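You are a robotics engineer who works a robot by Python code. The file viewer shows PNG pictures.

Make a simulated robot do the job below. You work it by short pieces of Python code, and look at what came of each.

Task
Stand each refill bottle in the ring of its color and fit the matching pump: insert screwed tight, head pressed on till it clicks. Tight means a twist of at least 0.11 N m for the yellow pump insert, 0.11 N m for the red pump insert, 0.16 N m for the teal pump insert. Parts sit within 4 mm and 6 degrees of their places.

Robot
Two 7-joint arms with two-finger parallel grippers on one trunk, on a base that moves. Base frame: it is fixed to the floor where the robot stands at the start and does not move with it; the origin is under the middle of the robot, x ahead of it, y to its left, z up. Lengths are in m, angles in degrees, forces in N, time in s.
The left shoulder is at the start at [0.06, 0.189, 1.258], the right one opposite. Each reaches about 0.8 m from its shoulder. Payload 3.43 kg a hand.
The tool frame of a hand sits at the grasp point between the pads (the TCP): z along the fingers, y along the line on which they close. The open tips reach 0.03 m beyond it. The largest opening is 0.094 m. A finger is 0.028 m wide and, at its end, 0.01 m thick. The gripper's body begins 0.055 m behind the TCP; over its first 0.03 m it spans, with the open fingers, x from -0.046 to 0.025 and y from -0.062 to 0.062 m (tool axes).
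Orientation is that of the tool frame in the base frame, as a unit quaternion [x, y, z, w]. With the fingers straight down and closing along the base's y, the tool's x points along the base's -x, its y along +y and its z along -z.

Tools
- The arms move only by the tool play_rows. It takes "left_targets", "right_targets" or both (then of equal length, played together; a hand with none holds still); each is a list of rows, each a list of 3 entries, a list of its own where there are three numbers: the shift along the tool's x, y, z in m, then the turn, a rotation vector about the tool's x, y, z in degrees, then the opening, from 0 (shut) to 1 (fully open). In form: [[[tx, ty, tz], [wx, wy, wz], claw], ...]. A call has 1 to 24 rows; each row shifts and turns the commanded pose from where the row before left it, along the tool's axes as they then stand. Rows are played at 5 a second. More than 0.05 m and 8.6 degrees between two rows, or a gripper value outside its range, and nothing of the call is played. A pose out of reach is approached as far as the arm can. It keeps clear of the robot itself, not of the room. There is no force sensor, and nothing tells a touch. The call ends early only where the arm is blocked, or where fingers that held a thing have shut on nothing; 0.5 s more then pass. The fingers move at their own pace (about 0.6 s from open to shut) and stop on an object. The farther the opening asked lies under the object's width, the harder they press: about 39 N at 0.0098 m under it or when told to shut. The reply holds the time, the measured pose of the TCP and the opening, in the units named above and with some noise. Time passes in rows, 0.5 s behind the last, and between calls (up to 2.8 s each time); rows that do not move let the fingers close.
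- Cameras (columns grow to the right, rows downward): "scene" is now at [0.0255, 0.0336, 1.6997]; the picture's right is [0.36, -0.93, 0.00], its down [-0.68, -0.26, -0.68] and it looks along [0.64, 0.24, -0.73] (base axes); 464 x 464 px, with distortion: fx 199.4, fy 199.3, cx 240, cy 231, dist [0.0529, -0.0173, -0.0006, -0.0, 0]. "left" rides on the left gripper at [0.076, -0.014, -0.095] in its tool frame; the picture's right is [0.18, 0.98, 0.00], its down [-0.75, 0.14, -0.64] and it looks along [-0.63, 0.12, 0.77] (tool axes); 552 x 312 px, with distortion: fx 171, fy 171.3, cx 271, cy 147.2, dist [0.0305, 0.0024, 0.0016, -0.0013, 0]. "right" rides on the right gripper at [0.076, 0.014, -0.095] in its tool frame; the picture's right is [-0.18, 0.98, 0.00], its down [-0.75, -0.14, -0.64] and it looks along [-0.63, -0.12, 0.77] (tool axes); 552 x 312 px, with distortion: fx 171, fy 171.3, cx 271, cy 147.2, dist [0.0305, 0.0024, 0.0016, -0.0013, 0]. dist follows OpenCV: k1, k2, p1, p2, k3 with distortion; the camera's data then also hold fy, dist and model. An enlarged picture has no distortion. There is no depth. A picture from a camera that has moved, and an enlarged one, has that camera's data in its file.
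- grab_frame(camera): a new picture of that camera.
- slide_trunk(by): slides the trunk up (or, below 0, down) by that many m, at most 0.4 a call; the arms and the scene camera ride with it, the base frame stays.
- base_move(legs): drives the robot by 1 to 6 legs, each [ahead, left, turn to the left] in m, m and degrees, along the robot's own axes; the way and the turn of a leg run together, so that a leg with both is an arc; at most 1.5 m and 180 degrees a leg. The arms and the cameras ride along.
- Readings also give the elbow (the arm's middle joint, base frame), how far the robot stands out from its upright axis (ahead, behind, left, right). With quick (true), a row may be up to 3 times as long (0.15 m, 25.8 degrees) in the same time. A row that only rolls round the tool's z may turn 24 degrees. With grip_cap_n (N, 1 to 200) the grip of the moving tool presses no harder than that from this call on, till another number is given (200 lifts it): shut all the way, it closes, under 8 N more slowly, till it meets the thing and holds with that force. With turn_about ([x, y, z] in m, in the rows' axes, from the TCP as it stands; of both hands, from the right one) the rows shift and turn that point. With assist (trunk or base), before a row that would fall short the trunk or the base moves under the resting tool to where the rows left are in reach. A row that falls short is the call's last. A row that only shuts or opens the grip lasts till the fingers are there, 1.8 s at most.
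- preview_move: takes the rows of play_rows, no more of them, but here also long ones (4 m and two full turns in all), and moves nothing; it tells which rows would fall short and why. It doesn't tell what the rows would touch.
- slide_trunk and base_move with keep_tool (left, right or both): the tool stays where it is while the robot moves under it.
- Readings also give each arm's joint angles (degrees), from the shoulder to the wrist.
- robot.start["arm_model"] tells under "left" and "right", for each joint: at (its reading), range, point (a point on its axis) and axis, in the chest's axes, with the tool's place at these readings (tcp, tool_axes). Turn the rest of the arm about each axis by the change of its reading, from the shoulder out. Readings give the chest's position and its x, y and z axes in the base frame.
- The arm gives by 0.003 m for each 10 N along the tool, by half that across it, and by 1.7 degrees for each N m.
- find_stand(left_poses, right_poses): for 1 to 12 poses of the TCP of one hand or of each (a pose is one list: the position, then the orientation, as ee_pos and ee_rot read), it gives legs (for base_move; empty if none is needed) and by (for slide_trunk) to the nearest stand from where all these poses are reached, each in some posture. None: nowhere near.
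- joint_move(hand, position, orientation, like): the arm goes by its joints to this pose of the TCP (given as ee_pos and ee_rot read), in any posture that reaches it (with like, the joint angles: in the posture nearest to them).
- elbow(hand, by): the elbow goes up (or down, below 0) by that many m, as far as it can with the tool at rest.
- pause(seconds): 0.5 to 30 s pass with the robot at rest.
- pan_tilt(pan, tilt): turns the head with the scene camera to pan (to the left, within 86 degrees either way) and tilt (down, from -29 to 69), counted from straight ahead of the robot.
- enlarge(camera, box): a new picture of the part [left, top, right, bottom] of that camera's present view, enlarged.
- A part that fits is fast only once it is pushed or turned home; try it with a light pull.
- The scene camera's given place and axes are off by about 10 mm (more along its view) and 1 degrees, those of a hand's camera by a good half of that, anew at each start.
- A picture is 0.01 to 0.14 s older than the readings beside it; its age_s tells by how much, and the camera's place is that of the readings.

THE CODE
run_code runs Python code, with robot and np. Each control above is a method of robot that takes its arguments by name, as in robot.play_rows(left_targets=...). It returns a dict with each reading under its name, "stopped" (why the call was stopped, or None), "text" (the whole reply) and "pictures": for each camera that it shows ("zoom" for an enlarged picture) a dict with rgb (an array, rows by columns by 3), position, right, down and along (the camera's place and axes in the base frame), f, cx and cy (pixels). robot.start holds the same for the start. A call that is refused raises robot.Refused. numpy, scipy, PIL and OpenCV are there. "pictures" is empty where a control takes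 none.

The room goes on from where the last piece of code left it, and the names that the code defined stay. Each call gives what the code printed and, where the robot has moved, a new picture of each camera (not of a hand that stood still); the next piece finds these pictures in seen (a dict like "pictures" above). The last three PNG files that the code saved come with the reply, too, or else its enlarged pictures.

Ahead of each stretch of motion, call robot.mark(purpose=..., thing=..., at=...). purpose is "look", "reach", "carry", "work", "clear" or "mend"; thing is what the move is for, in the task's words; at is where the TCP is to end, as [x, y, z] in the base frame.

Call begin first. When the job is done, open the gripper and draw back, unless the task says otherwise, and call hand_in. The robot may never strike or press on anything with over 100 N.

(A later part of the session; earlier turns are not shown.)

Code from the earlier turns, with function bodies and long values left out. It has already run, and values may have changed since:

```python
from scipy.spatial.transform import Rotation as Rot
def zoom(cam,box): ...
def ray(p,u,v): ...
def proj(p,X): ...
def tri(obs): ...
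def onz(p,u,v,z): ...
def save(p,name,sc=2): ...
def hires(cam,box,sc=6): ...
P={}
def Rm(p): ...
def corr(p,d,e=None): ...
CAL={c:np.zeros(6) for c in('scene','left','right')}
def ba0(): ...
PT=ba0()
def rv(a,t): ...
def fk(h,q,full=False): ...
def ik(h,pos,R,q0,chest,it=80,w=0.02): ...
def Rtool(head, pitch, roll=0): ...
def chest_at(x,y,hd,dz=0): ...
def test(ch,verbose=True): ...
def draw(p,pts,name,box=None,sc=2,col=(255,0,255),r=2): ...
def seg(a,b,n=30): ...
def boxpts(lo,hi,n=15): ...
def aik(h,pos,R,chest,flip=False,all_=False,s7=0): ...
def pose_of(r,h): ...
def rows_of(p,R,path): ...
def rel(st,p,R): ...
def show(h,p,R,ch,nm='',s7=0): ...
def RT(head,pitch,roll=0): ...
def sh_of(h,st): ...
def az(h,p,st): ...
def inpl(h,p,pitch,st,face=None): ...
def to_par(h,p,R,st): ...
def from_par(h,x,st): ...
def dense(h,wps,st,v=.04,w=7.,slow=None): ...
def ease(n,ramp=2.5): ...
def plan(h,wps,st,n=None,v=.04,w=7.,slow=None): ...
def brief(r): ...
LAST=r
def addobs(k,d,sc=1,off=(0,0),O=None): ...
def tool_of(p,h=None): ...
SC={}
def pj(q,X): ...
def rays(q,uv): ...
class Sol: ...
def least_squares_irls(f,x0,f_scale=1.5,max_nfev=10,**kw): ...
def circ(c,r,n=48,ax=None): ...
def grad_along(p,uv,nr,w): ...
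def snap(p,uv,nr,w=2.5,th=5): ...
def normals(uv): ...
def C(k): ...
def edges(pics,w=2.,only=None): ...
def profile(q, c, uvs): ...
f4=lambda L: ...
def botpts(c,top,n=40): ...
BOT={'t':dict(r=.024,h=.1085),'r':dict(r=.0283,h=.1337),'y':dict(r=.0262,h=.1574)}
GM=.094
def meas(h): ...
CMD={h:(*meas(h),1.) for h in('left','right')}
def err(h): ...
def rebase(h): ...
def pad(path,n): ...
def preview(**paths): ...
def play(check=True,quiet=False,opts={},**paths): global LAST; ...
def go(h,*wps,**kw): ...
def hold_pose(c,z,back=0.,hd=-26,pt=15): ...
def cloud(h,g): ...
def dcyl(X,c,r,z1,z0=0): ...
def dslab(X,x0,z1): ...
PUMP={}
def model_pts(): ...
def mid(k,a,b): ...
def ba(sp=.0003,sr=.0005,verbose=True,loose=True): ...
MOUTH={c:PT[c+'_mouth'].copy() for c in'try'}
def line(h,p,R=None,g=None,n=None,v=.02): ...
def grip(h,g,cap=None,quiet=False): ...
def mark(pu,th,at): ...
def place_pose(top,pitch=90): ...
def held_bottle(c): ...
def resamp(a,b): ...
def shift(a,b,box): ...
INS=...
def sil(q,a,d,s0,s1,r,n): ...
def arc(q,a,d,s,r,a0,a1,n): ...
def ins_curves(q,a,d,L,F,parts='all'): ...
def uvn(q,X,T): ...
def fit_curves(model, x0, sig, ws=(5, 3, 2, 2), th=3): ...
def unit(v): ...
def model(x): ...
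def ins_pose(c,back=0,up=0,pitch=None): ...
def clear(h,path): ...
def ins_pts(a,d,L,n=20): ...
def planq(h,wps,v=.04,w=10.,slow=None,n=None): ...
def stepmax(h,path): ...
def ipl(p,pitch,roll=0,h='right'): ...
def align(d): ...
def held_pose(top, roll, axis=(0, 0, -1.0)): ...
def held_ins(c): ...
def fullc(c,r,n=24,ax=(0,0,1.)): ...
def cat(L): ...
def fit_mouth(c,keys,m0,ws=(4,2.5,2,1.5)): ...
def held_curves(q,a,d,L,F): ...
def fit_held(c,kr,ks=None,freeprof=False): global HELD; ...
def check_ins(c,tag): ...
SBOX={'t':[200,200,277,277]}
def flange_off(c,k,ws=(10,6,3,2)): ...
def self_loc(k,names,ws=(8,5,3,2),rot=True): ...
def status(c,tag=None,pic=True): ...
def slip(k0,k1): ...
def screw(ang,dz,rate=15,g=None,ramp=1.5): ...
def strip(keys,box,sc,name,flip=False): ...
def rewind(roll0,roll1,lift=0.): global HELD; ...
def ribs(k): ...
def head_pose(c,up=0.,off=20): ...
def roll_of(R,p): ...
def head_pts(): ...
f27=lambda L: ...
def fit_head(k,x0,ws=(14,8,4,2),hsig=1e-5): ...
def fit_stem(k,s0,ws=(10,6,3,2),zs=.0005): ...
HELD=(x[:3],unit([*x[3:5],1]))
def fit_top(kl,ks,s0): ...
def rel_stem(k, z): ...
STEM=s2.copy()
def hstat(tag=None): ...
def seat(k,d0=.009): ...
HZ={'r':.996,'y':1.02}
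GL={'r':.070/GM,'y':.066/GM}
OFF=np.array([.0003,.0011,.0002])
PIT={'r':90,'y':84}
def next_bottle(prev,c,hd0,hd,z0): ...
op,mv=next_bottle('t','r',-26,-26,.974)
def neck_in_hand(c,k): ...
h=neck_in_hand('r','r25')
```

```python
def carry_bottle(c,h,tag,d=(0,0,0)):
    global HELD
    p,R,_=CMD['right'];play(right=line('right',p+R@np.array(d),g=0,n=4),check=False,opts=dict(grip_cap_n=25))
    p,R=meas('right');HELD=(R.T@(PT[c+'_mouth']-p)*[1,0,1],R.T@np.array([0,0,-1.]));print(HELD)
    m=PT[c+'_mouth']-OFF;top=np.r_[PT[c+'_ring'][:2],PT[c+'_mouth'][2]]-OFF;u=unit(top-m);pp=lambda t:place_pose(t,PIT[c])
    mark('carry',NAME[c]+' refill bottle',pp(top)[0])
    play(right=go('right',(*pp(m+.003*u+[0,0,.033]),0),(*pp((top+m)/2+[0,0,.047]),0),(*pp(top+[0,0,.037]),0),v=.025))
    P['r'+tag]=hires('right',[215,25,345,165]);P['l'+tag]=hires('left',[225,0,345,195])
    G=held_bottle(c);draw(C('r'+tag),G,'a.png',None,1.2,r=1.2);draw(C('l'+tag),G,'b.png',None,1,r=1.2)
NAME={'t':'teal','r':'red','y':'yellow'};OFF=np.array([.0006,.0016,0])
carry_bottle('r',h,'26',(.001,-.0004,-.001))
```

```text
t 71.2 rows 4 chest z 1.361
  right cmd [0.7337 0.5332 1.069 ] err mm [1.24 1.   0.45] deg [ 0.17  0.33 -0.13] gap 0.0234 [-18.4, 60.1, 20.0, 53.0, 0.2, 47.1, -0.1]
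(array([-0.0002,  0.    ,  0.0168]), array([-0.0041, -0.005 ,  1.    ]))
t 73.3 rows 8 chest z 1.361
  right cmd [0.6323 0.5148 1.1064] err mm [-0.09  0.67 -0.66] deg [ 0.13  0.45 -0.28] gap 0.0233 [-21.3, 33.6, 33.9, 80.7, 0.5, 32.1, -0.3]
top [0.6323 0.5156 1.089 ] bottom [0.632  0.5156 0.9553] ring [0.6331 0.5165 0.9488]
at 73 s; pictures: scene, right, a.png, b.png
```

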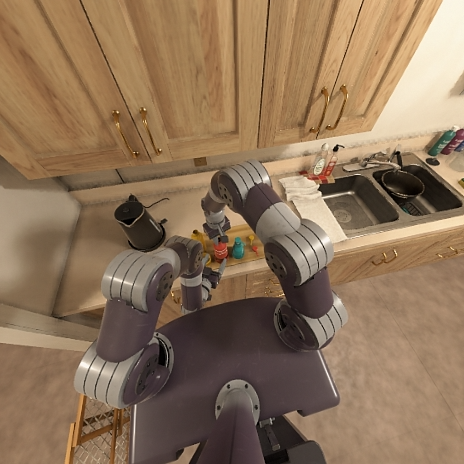

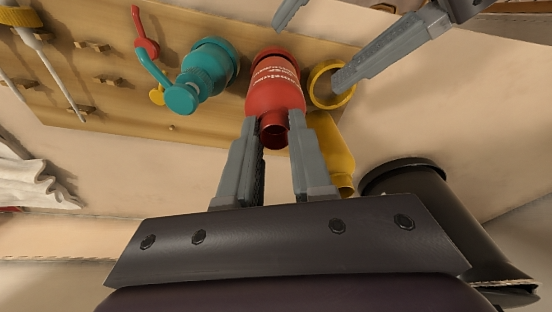

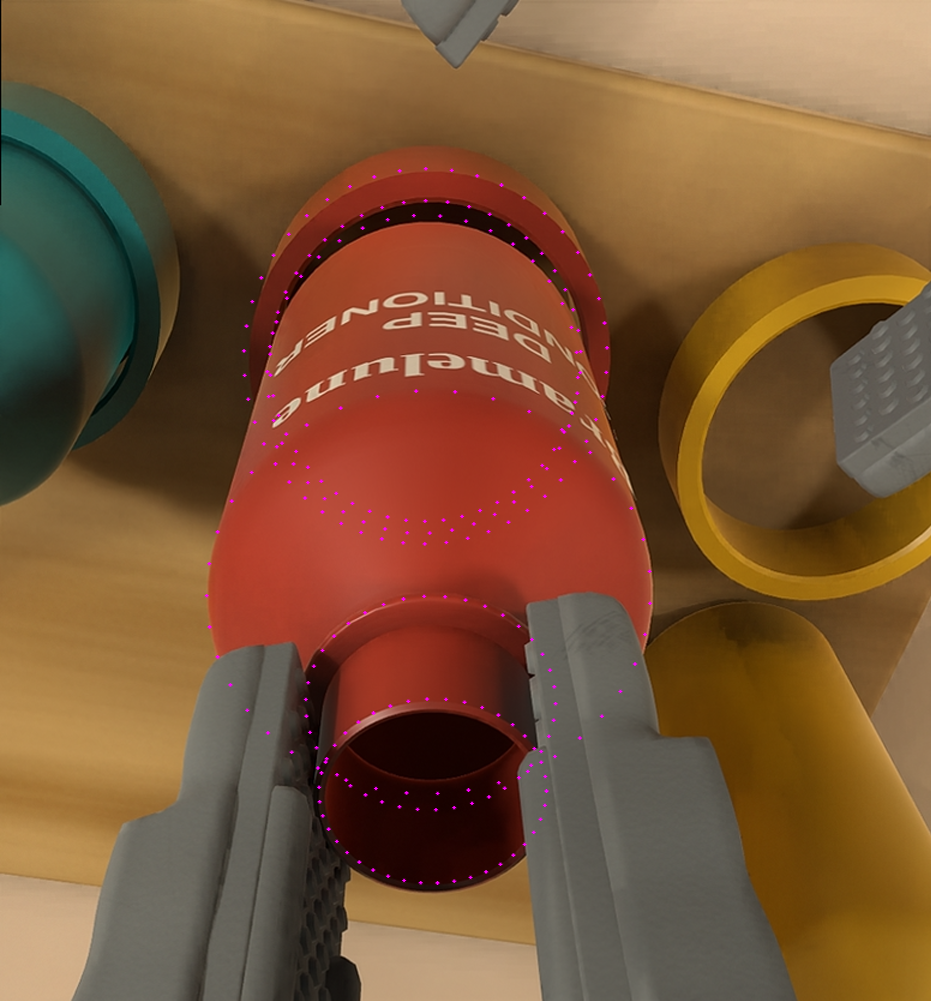

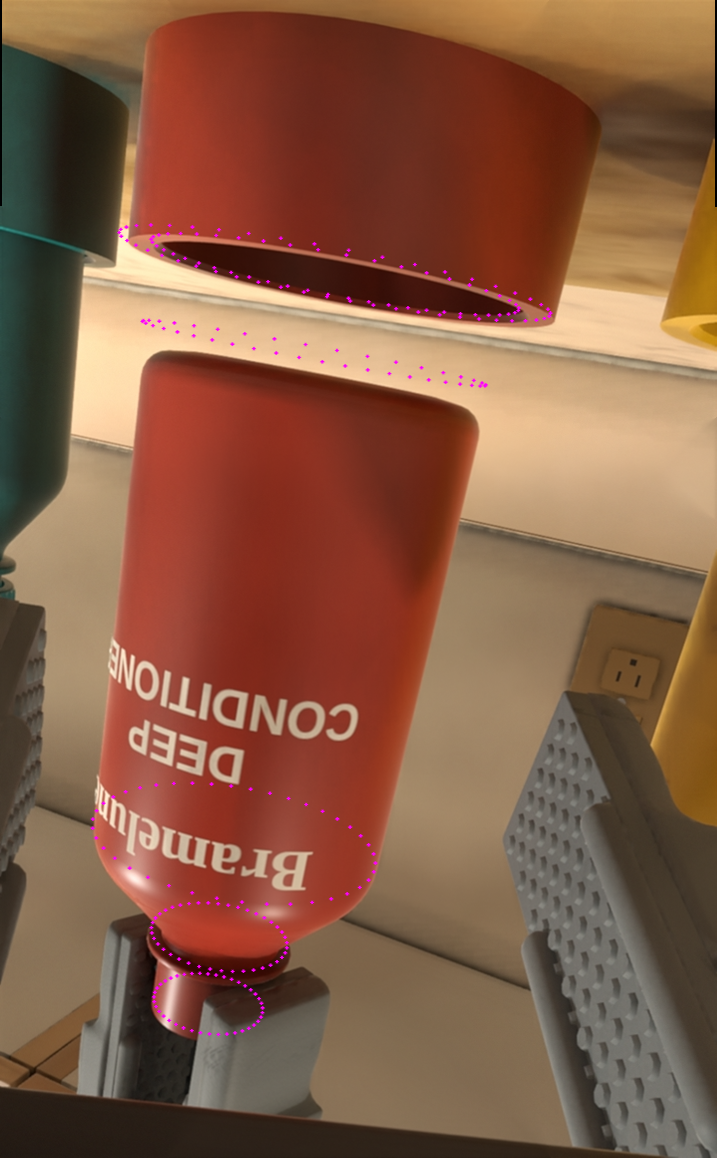

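```python
ZB=.9238
for c in'try': BOT[c]['h']=PT[c+'_mouth'][2]-ZB
def foot_off(c,tag):
    dn=np.array([0,0,-1.]);rg=PT[c+'_ring'];Q=[];RP=[]
    for k in('r'+tag,'l'+tag):
        q0=corr(P[k],CAL[P[k]['cam']])
        L=cat([arc(q0,rg,dn,0,SC[c+'_ro'],-85,85,25),sil(q0,rg,dn,.003,.02,SC[c+'_ro'],6)]+([arc(q0,rg,dn,0,SC[c+'_ro'],100,260,15)] if k[0]=='l' else [arc(q0,rg,dn,0,SC[c+'_ri'],-50,50,15)]))
        x,sd=fit_curves(lambda x:[(corr(q0,np.zeros(6),x),*L)],np.zeros(6),np.r_[[.0005]*3,[.003]*3],(12,8,4,2));Q.append(corr(q0,np.zeros(6),x));RP.append(L[0]);print(k,np.round(x*1000,1))
    p,R=meas('right');t=p+R@HELD[0];a=R@HELD[1];r=BOT[c]['r'];h=BOT[c]['h'];f0=t+a*h
    def model(x):
        f=f0+[x[0],x[1],0];u=unit(t+[x[2],x[3],0]-f);return [(q,*sil(q,f,u,.012,h-.045,x[4],14)) for q in Q]
    x,sd=fit_curves(model,np.r_[0,0,0,0,r],np.r_[.003,.003,.002,.002,.0004],(10,6,3,2));d=(f0[:2]+x[:2]-rg[:2])
    print('foot-ring mm',np.round(d*1000,2),'top-ring',np.round((t[:2]+x[2:4]-rg[:2])*1000,2),'r',x[4],'sd',np.round(sd*1000,2))
    for q,M,rp,nm in zip(Q,model(x),RP,('a.png','b.png')): draw(q,np.vstack([M[1],rp]),nm,[50,0,720,600],1.3,r=1.2)
    return d
d=foot_off('r','26')
```

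```text
fit n 57 median px 0.27
r26 [-0.1 -0.6  1.  -0.8  1.1 -0.7]
fit n 46 median px 0.31
l26 [  1.9  -0.9  -3.6  -3.5 -12.3  -1.4]
fit n 46 median px 0.3
foot-ring mm [ 2.4  -1.66] top-ring [-4.28 -1.21] r 0.02897916594562279 sd [0.19 0.08 0.27 0.12 0.03]
at 73 s; pictures: a.png, b.png
```

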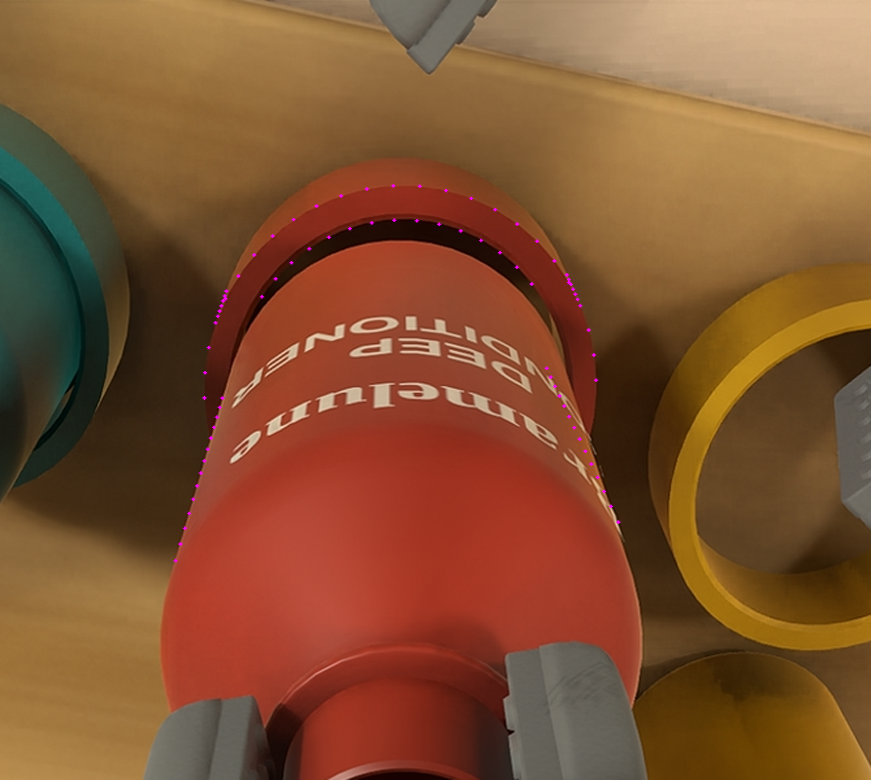

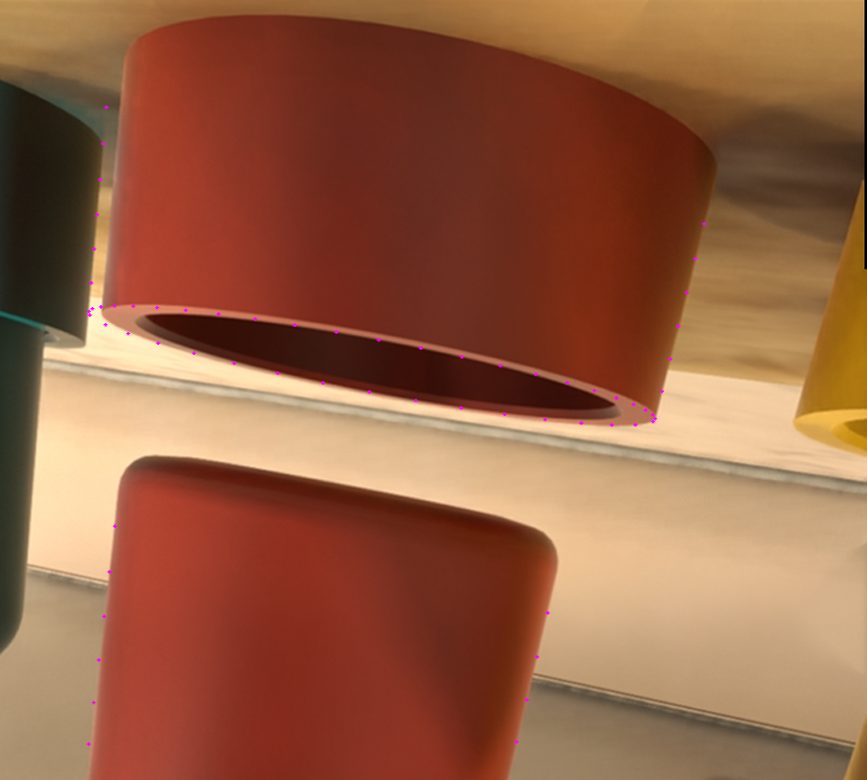

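```python
def bear(q,a,b,r):
    d=rays(q,np.array([a,b],float));t=np.arctan2(d[:,1],d[:,0]);D=r/np.sin(abs(t[1]-t[0])/2);m=t.mean()
    return np.round(np.degrees(m),2),round(D,4),q['position'][:2]+D*np.array([np.cos(m),np.sin(m)])
def hedge(q,u,v,w=5):
    e,ok=snap(q,np.array([[u,v]],float),np.array([[1.,0]]),w,1);return e[0]
q=C('l26');f13=lambda u,v:hedge(q,u/1.3+50,v/1.3,4)
print('ring',bear(q,f13(108,250),f13(675,340),SC['r_ro']),bear(q,f13(120,110),f13(700,230),SC['r_ro']))
print('bottle',bear(q,f13(117,520),f13(548,610),.0288),bear(q,f13(93,745),f13(516,740),.0288),bear(q,hedge(q,98,770),hedge(q,384,840),.0288))
q=C('r26');print('right ring',bear(q,f13(206,370),f13(595,370),SC['r_ro']),'bottle',bear(q,f13(240,335),f13(555,335),.0288),bear(q,f13(176,562),f13(630,560),.0288))
```

```text
ring (np.float64(-20.39), np.float64(0.1942), array([0.6353, 0.517 ])) (np.float64(-20.43), np.float64(0.1941), array([0.6351, 0.5169]))
bottle (np.float64(-20.9), np.float64(0.1915), array([0.6321, 0.5163])) (np.float64(-20.89), np.float64(0.1926), array([0.6332, 0.516 ])) (np.float64(-21.03), np.float64(0.1921), array([0.6326, 0.5157]))
right ring (np.float64(17.24), np.float64(0.0816), array([0.6366, 0.5179])) bottle (np.float64(17.64), np.float64(0.0757), array([0.6307, 0.5167])) (np.float64(16.7), np.float64(0.0763), array([0.6317, 0.5157]))
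at 73 s; pictures: none, as the robot has not moved
```

```python
def lower(dxy,dz):
    p,R,g=CMD['right'];d=np.r_[dxy,0];return [(p+d*min(1,s*6)+[0,0,dz*s],R,g) for s in ease(6,2.5)]
play(right=lower([.0013,.0009],-.0376))
P['l27']=hires('left',[225,0,345,195]);draw(C('l27'),held_bottle('r'),'b.png',None,.8,r=1.2);
P['r27']=hires('right',[0,0,140,140],5)
draw(C('r27'),np.vstack([ins_pts(INS[c]['a'],INS[c]['d'],INS[c]['L']) for c in'ry']),'a.png',None,1.2,r=1.2);
```

```text
t 74.7 rows 6 chest z 1.361
  right cmd [0.6336 0.5157 1.0688] err mm [ 0.89 -0.56 -0.98] deg [-0.03  0.04  0.29] gap 0.0233 [-21.5, 38.9, 35.1, 77.7, 0.0, 28.2, -0.1]
top [0.6347 0.5152 1.0511] bottom [0.6354 0.5148 0.9222] ring [0.6331 0.5165 0.9488]
at 75 s; pictures: scene, right, b.png, a.png
```

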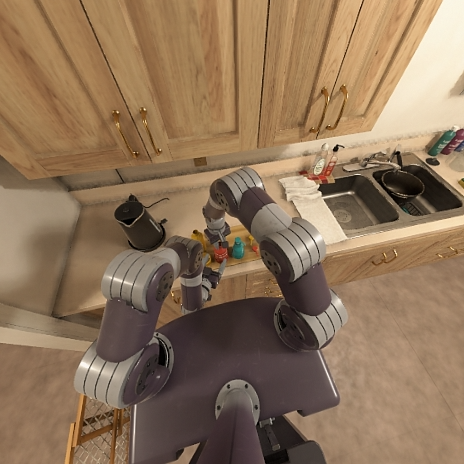

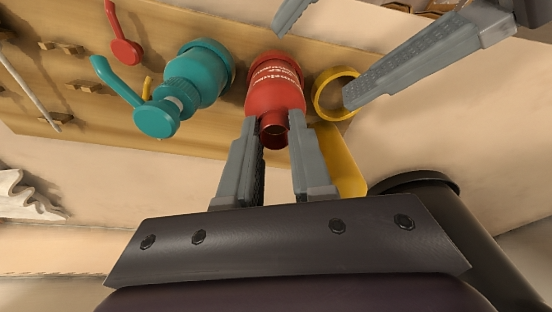

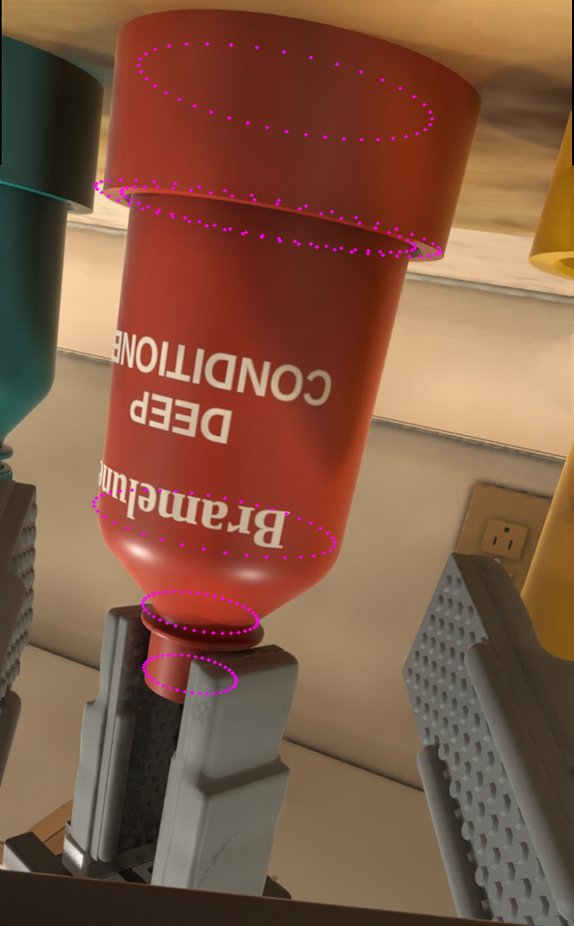

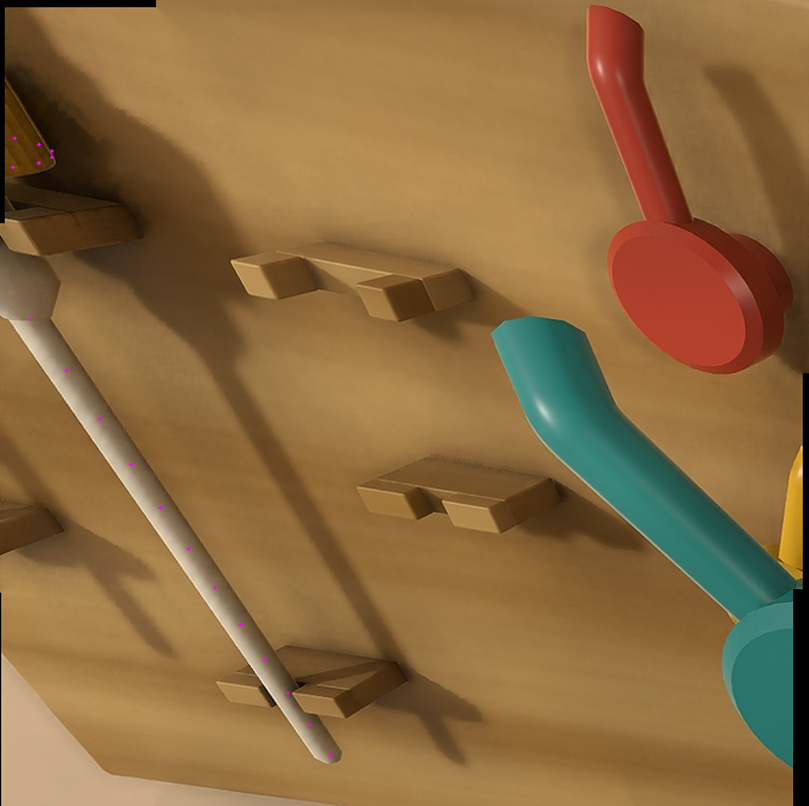

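```python
def to_insert(c,pitch):
    MOUTH[c]=np.r_[PT[c+'_ring'][:2],PT[c+'_mouth'][2]];g=.047/GM;p,R,_=CMD['right'];sv=dict(CMD);CMD['right']=(p,R,g);y=INS[c]['a'][1]
    o=lambda pr:(pr[0]-[.0004,.0006,0],pr[1])
    Rr=planq('right',[(*ipl(p+[-.001,-.002,.026],PIT[c]),g),(*ipl([.625,p[1]-.12,p[2]+.05],70),g),(*ipl([.6,y+.085,1.06],40),g),(*o(ins_pose(c,.036,.04,12)),g),(*o(ins_pose(c,.028,.005,pitch)),g)],v=.045,w=8.5)
    L=[CMD['left']]*5+line('left',hold_pose(PT[c+'_ring'],HZ[c])[0]-[0,.0004,0],n=10)
    print(stepmax('right',Rr));CMD.update(sv);clear('right',Rr[1:]);clear('left',L);print(preview(left=L,right=Rr+[(*ins_pose(c,0,0,pitch),g)]))
    return g,dict(right=Rr,left=L)
g,mv=to_insert('r',0)
```

```text
(20, np.float64(0.03974805394295256), np.float64(8.95549715901761))
right {'counter': (0.0178, 18, 'finger'), 'board': (0.005, 18, 'finger'), 'tpump': (0.0152, 1, 'finger'), 'rbot': (0.0176, 0, 'finger')}
left {'tbot': (0.0121, 14, 'finger'), 'tpump': (0.0199, 14, 'finger'), 'rring': (0.0244, 14, 'finger'), 'rbot': (0.0058, 14, 'finger')}
every row is in reach
at 75 s; pictures: scene
```

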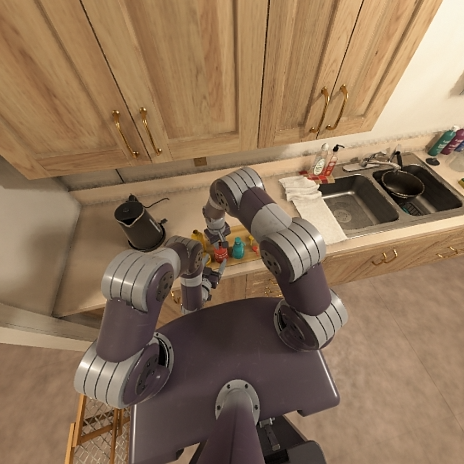

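```python
mark('clear','red refill bottle',CMD['right'][0]+[0,0,.026]);grip('right',g,quiet=True)
mark('reach','red pump insert',ins_pose('r')[0]);play(opts=dict(quick=True),**mv)
P['s28']=hires('scene',[195,212,320,292])
I=INS['r'];p,R=meas('right')
G=np.vstack([ins_pts(I['a'],I['d'],I['L']),circ(MOUTH['r'],.012,24)]+[p+R@(np.array([sx*.0135,sy*.0238,.0292])) for sx in(1,-1) for sy in(1,-1)])
draw(C('s28'),G,'a.png',None,2,r=1.2);
```

```text
t 80.4 rows 20 chest z 1.355
  right cmd [0.6021 0.1559 0.9448] err mm [ 0.12  0.64 -0.9 ] deg [0.19 0.19 0.02] gap 0.0466 [56.9, 84.3, 65.4, 31.2, -56.8, -90.3, -0.6]
  left cmd [0.6227 0.5212 0.9991] err mm [0.45 0.68 0.05] deg [0.31 0.22 0.13] gap 0.0709 [-29.4, 59.7, 60.0, 71.3, -0.4, -85.8, -0.3]
at 80 s; pictures: scene, right, left, a.png
```

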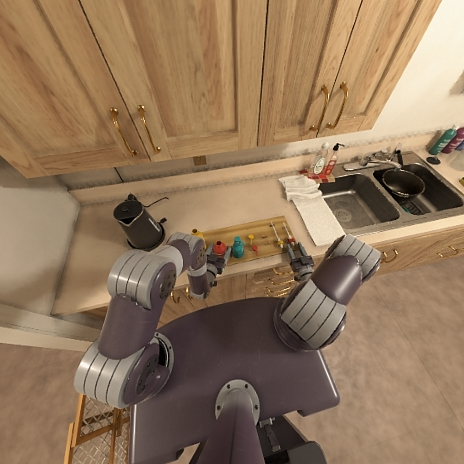

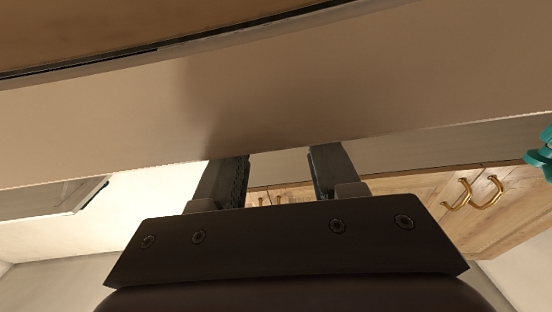

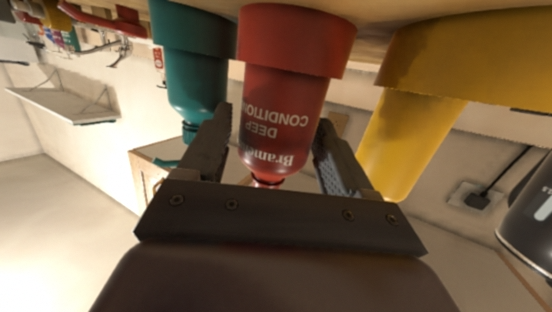

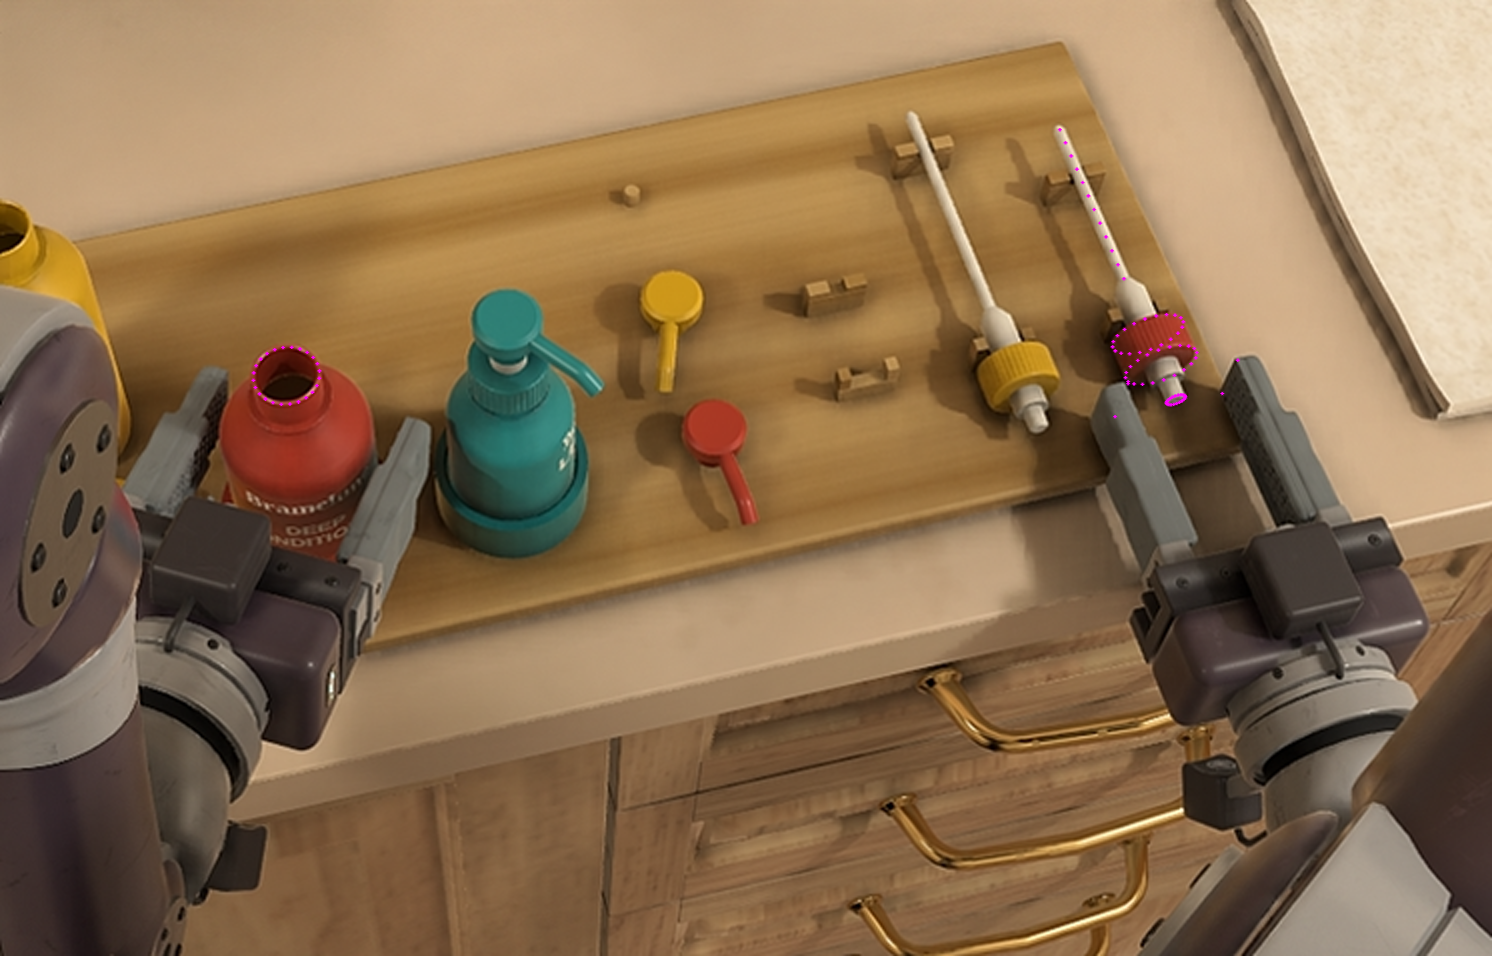

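```python
def take_insert(c,pitch,d):
    global HELD
    p,R=ins_pose(c,0,0,pitch)
    play(right=line('right',p+d,R,n=4),left=line('left',CMD['left'][0],g=0,n=4),opts=dict(grip_cap_n=28))
    print('off',(meas('right')[0]-p)*1000);assert np.abs(meas('right')[0]-p).max()<.003
    grip('right',0,16);assert abs(LAST['right_finger_gap']-.03)<.002
    p,R=meas('right');I=INS[c];HELD=(R.T@(I['a']-p),R.T@I['d']);HELD[0][1]=0;HELD[1][1]=0;print(HELD)
def carry_plan(c):
    I=INS[c];p,R,_=CMD['right'];top=MOUTH[c]+[0,0,I['L']+.01]-OFF;pe,Re=held_pose(top,-160)
    Rr=planq('right',[(p+[-.002,0,.03],R,0),(*ipl([.62,p[1]+.15*(pe[1]-p[1]),p[2]+.55*(pe[2]-p[2])],28,-40),0),(*ipl([.625,p[1]+.75*(pe[1]-p[1]),pe[2]+.008],72,-125),0),(pe,Re,0)],v=.045,w=10.5)
    print(stepmax('right',Rr));clear('right',Rr);print(np.array([x[0]+x[1]@(HELD[0]+HELD[1]*I['L']) for x in Rr])[1::2].round(3).tolist());print(preview(right=Rr));return Rr
take_insert('r',0,np.array([-.0004,-.0006,.0015]))
OFF=np.array([.0004,.0007,0]);Rr=carry_plan('r')
```

```text
t 81.5 rows 4 chest z 1.3551
  right cmd [0.63   0.1579 0.9413] err mm [0.56 2.54 0.37] deg [0.27 0.31 0.06] gap 0.0466 [51.4, 86.4, 62.1, 29.7, -51.3, -88.7, 1.6]
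  left cmd [0.6227 0.5212 0.9991] err mm [ 1.57 -0.03  1.42] deg [ 0.34  0.01 -0.03] gap 0.0573 [-29.2, 59.7, 60.0, 71.3, -0.8, -85.9, -0.5]
off [0.1617 1.9448 1.8734]
t 83.1 rows 1 chest z 1.355
  right cmd [0.63   0.1579 0.9413] err mm [2.85 1.4  0.25] deg [-0.05  0.17 -0.1 ] gap 0.0299 [51.4, 86.5, 62.0, 29.6, -51.2, -88.8, 1.3]
(array([ 0.0025,  0.    , -0.0042]), array([-0.0338,  0.    ,  0.9994]))
(25, np.float64(0.02506742620204813), np.float64(11.612056319301644))
right {'counter': (0.0127, 0, 'body'), 'board': (0.0109, 0, 'finger')}
[[0.763, 0.167, 0.976], [0.759, 0.16, 1.01], [0.748, 0.156, 1.017], [0.735, 0.171, 1.019], [0.728, 0.207, 1.031], [0.719, 0.254, 1.045], [0.707, 0.307, 1.06], [0.692, 0.359, 1.072], [0.676, 0.407, 1.078], [0.659, 0.449, 1.075], [0.644, 0.485, 1.07], [0.634, 0.513, 1.064]]
every row is in reach
at 83 s; pictures: scene, right, left
```

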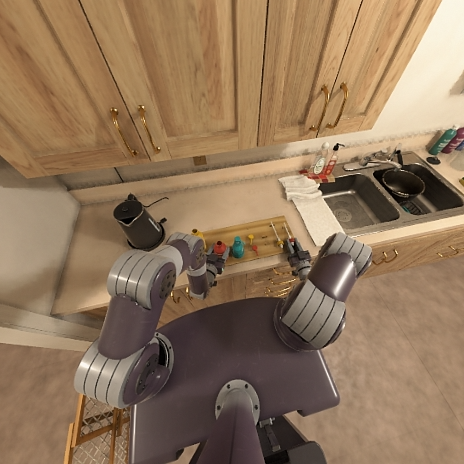

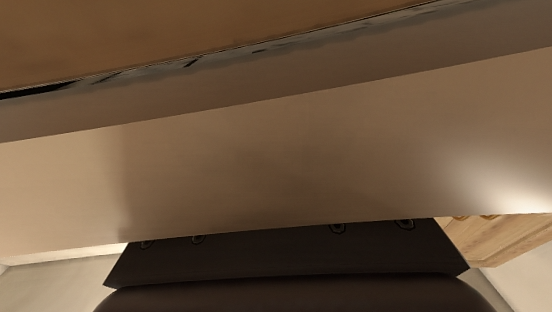

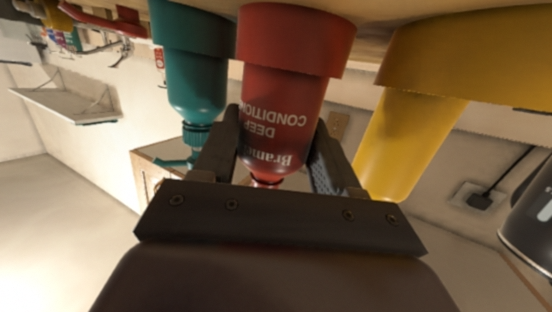

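```python
def carry_plan(c):
    I=INS[c];p,R,_=CMD['right'];top=MOUTH[c]+[0,0,I['L']+.01]-OFF;pe,Re=held_pose(top,-160)
    Rr=planq('right',[(p+[-.002,0,.03],R,0),(*ipl([.62,p[1]+.15*(pe[1]-p[1]),p[2]+.55*(pe[2]-p[2])],28,-40),0),(*ipl([.625,p[1]+.75*(pe[1]-p[1]),pe[2]+.011],72,-125),0),(pe,Re,0)],v=.045,w=10.5,n=24)
    print(stepmax('right',Rr));clear('right',Rr);print(np.array([x[0]+x[1]@(HELD[0]+HELD[1]*I['L']) for x in Rr])[1::2].round(3).tolist());print(preview(right=Rr));return Rr
Rr=carry_plan('r');mark('carry','red pump insert',MOUTH['r']+[0,0,.022]);play(right=Rr,opts=dict(quick=True))
SBOX['r']=[182,195,259,272];SBOX['y']=[162,195,239,272]
def look_over(c,tag):
    P['r'+tag]=hires('right',[225,22,325,175]);P['s'+tag]=hires('scene',SBOX[c])
    G=np.vstack([ins_pts(*held_ins(c)),circ(MOUTH[c],.012,24)])
    draw(C('r'+tag),G,'a.png',None,1.3,r=1.2);draw(C('s'+tag),G,'b.png',None,2,r=1.2);print(err('left'))
look_over('r','29')
```

```text
(24, np.float64(0.026100068267363285), np.float64(12.128393168651483))
right {'counter': (0.0131, 0, 'body'), 'board': (0.0113, 0, 'finger')}
[[0.762, 0.167, 0.977], [0.758, 0.16, 1.011], [0.747, 0.156, 1.017], [0.734, 0.175, 1.021], [0.726, 0.216, 1.034], [0.716, 0.267, 1.051], [0.702, 0.322, 1.066], [0.687, 0.376, 1.078], [0.669, 0.424, 1.081], [0.652, 0.465, 1.076], [0.638, 0.502, 1.068], [0.633, 0.516, 1.063]]
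every row is in reach
t 88.5 rows 24 chest z 1.3559
  right cmd [0.6304 0.5156 1.1977] err mm [ 1.16  1.93 -1.89] deg [0.17 0.07 0.22] gap 0.0299 [-22.2, 19.3, 33.8, 83.0, -0.9, 42.0, -158.8]
(array([1.3268, 0.2379, 1.4682]), array([ 0.1253,  0.0037, -0.0896]))
at 89 s; pictures: scene, right, a.png, b.png
```

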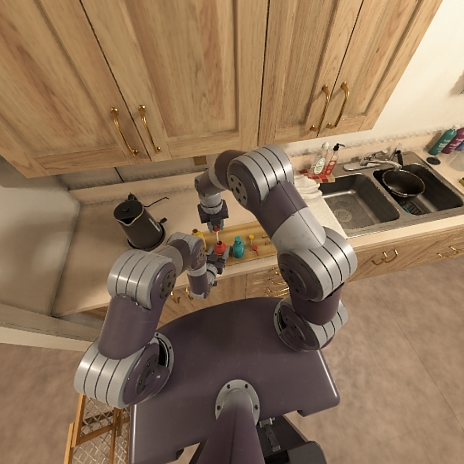

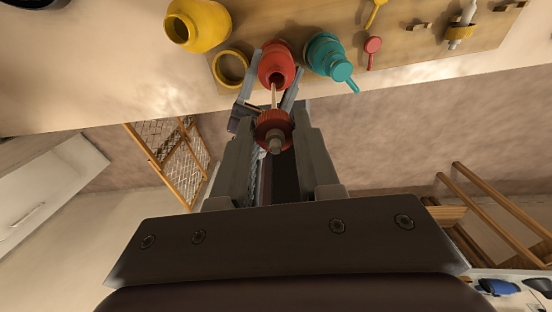

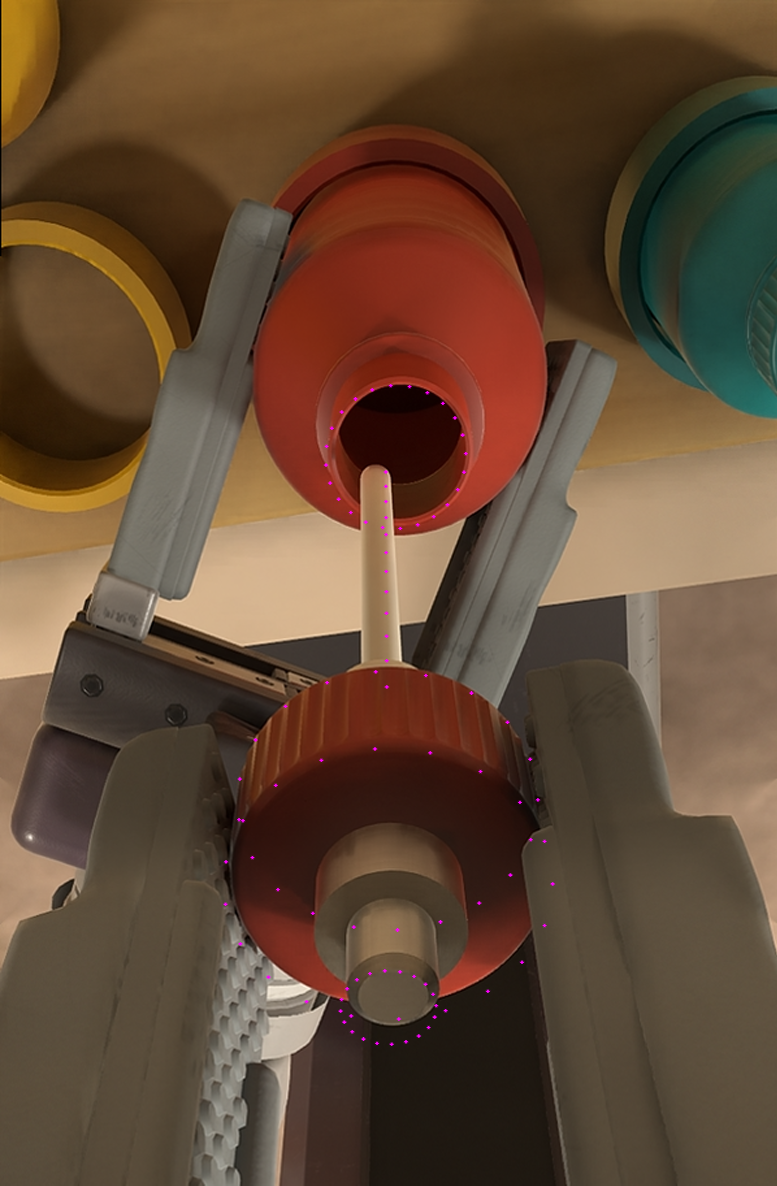

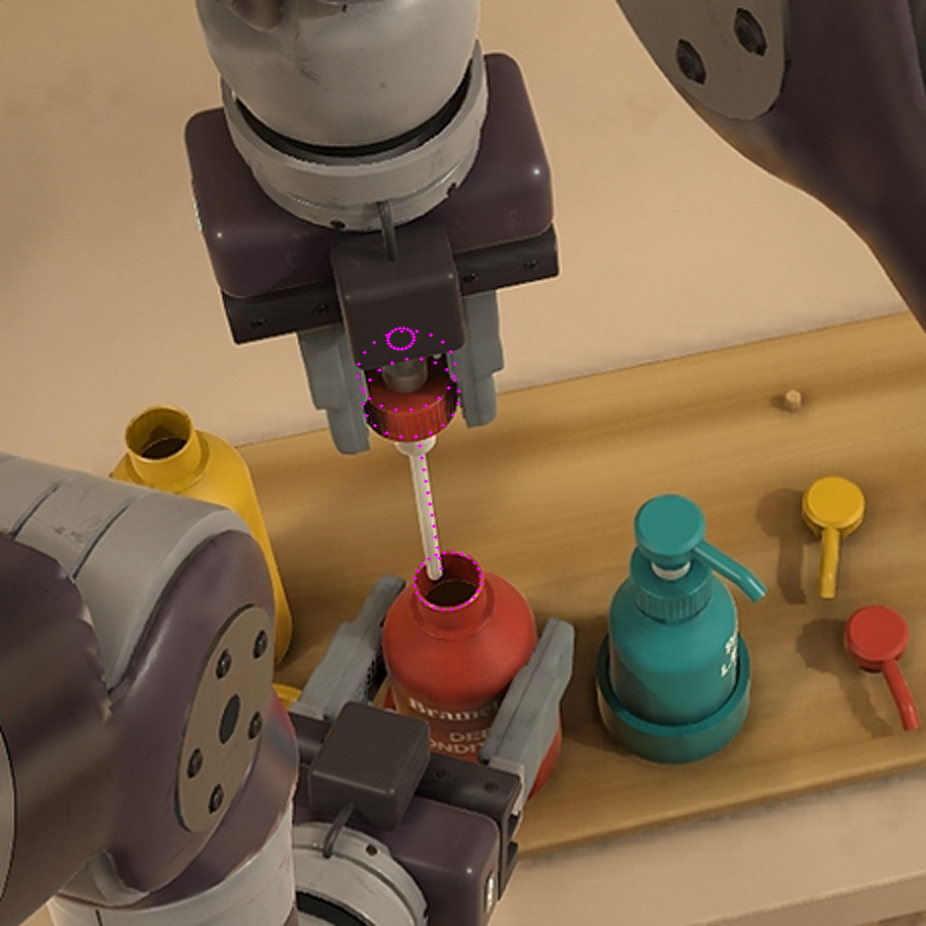

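```python
m0=tri([(C('r29'),398/1.3,457/1.3),(C('s29'),448/2,581/2)]);print(m0)
m,M1=fit_mouth('r',['r29','s29'],np.r_[m0[0][:2],PT['r_mouth'][2]])
HELD=(np.array([.0022,0,-.0018]),unit([-.032,-.012,1]))
M2=fit_held('r','r29','s29')
draw(C('r29'),np.vstack([M1[0][1],M2[0][1],M2[1][1]]),'a.png',[150,230,450,810],2.2,r=1.5);
```

```text
(array([0.6331, 0.5161, 1.0518]), array([0.0001, 0.0001]))
fit n 65 median px 0.45
mouth [0.6337 0.516  1.0521 0.0111 0.0183] sd [0.0828 0.0836 0.2759 0.1088 0.4994] off ring [ 0.5627 -0.5285] dz -0.5833974570237377
fit n 115 median px 0.27
held [ 0.0021  0.0004 -0.0024 -0.0368 -0.0163  0.009   0.0168  0.0319  0.0154] sd [0.1178 0.0325 0.1562 1.1094 0.5326 0.01   0.0099 0.01   0.0098]
at 89 s; pictures: a.png
```

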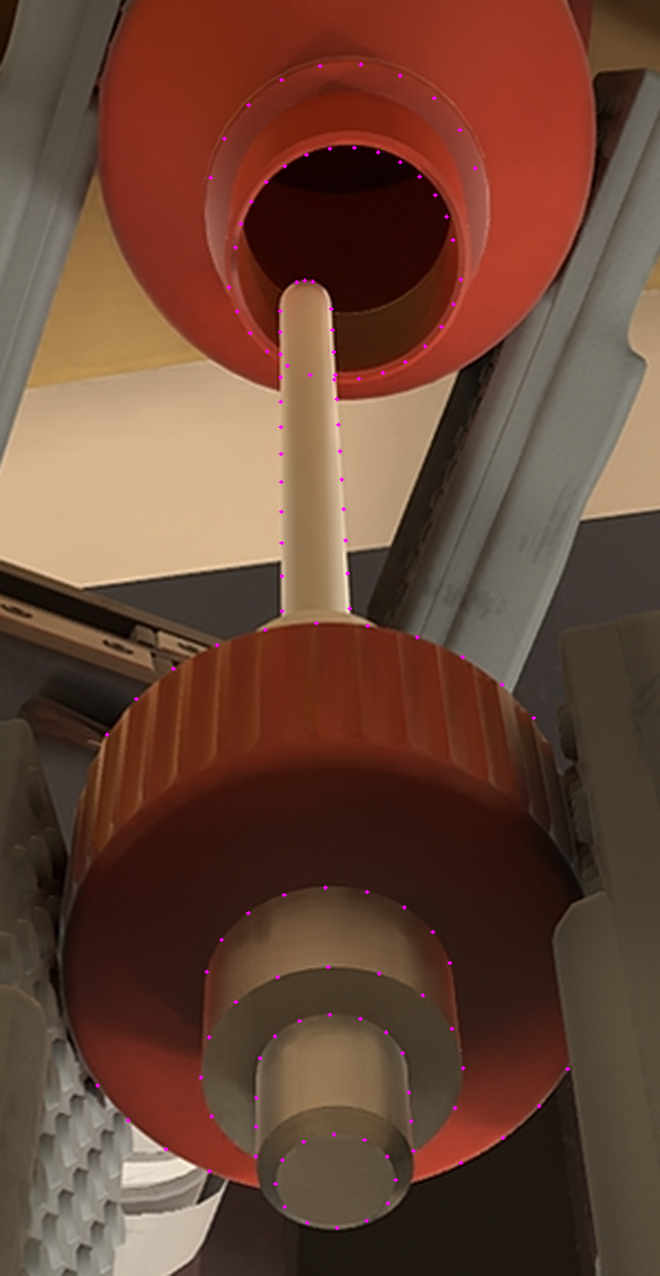

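```python
MOUTH['r']=np.r_[m[:2],PT['r_mouth'][2]];OFF=np.array([.0005,.001,-.0003])
def dip(c,tag):
    p,R=held_pose(MOUTH[c]+[0,0,.035]-OFF,-160);p0,R0,_=CMD['right'];n=int(np.ceil((p0-p)[2]/.018))+2;w=Rot.from_matrix(R0.T@R).as_rotvec()
    play(right=[(p0+(p-p0)*[min(1,3*s),min(1,3*s),s],R0@Rot.from_rotvec(w*min(1,3*s)).as_matrix(),0) for s in ease(n,2)])
    check_ins(c,tag);o=flange_off(c,'r'+tag);a,d,L=held_ins(c);e=a+.032*d-MOUTH[c]-o;print('seen flange off',o*1000,'collar-neck',e*1000);return e
e=dip('r','30')
```

```text
t 91.3 rows 9 chest z 1.3559
  right cmd [0.6311 0.5151 1.0855] err mm [ 1.72  2.62 -0.19] deg [0.21 0.08 0.27] gap 0.0299 [-22.5, 32.6, 39.2, 77.8, -3.1, 28.8, -156.4]
collar bottom - mouth mm [1.1833 1.7377 3.1072] axis [-0.0014  0.0037 -1.    ] left err [1.53 0.34 1.46] [ 0.12  0.01 -0.09]
fit n 31 median px 0.49
seen flange off [1.2548 0.4296 0.    ] collar-neck [-0.0714  1.3081  3.1072]
at 91 s; pictures: scene, right, a.png, b.png
```

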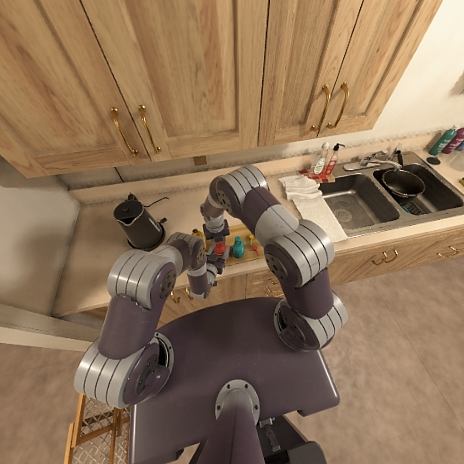

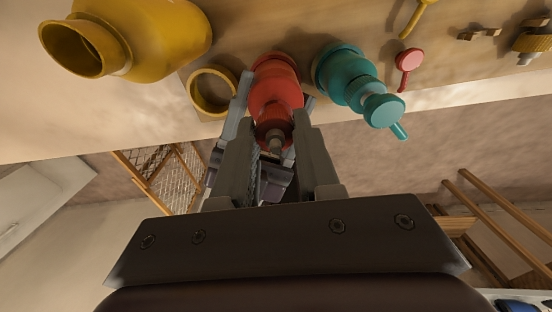

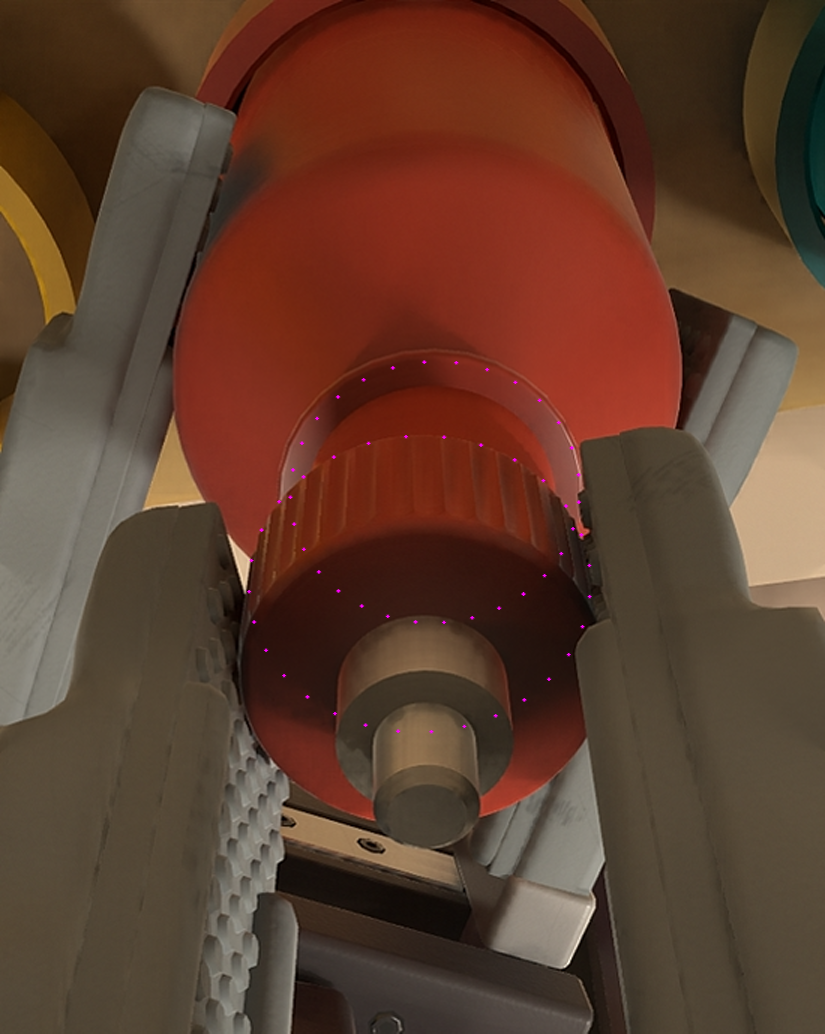

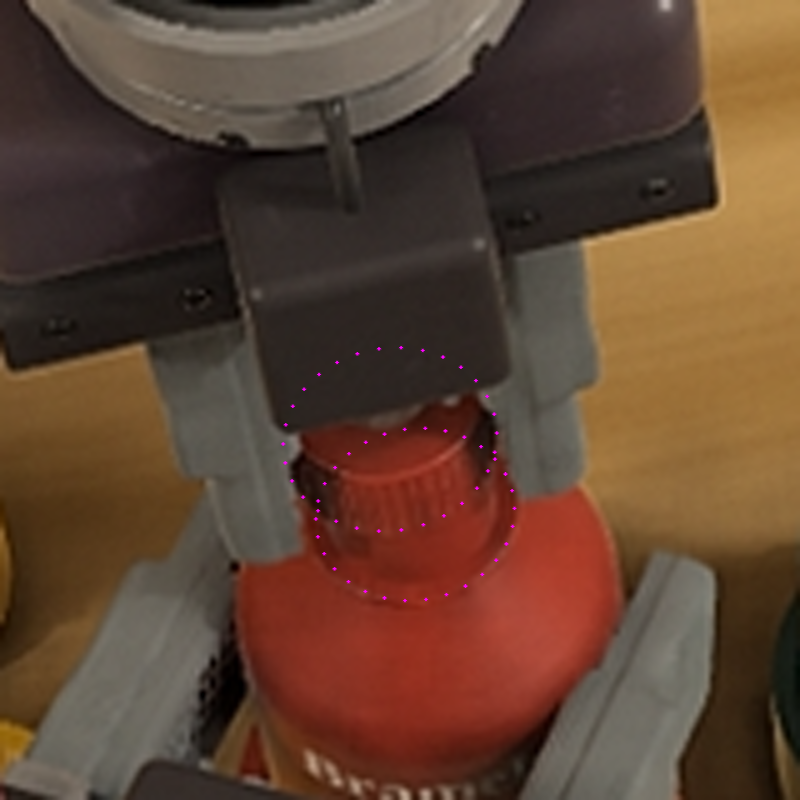

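```python
def seat_collar(dxy,dz):
    p,R,g=CMD['right'];d=np.r_[dxy,0];return [(p+d+[0,0,dz*s],R,g) for s in(.06,.25,.55,.85,1)]
play(right=seat_collar([-.0003,-.0012],-.0122),quiet=True);status('r','31');print(slip('r30','r31'))
```

```text
t 92.6 depth cmd 8.90 meas 7.22 | R err [0.35 1.08 1.69] [0.17 0.06 0.31] | L err [1.22 0.4  1.38] [ 0.259  0.004 -0.105] j7 -156.5 gap 0.0299
[0.21 0.07]
at 93 s; pictures: scene, right, a.png
```

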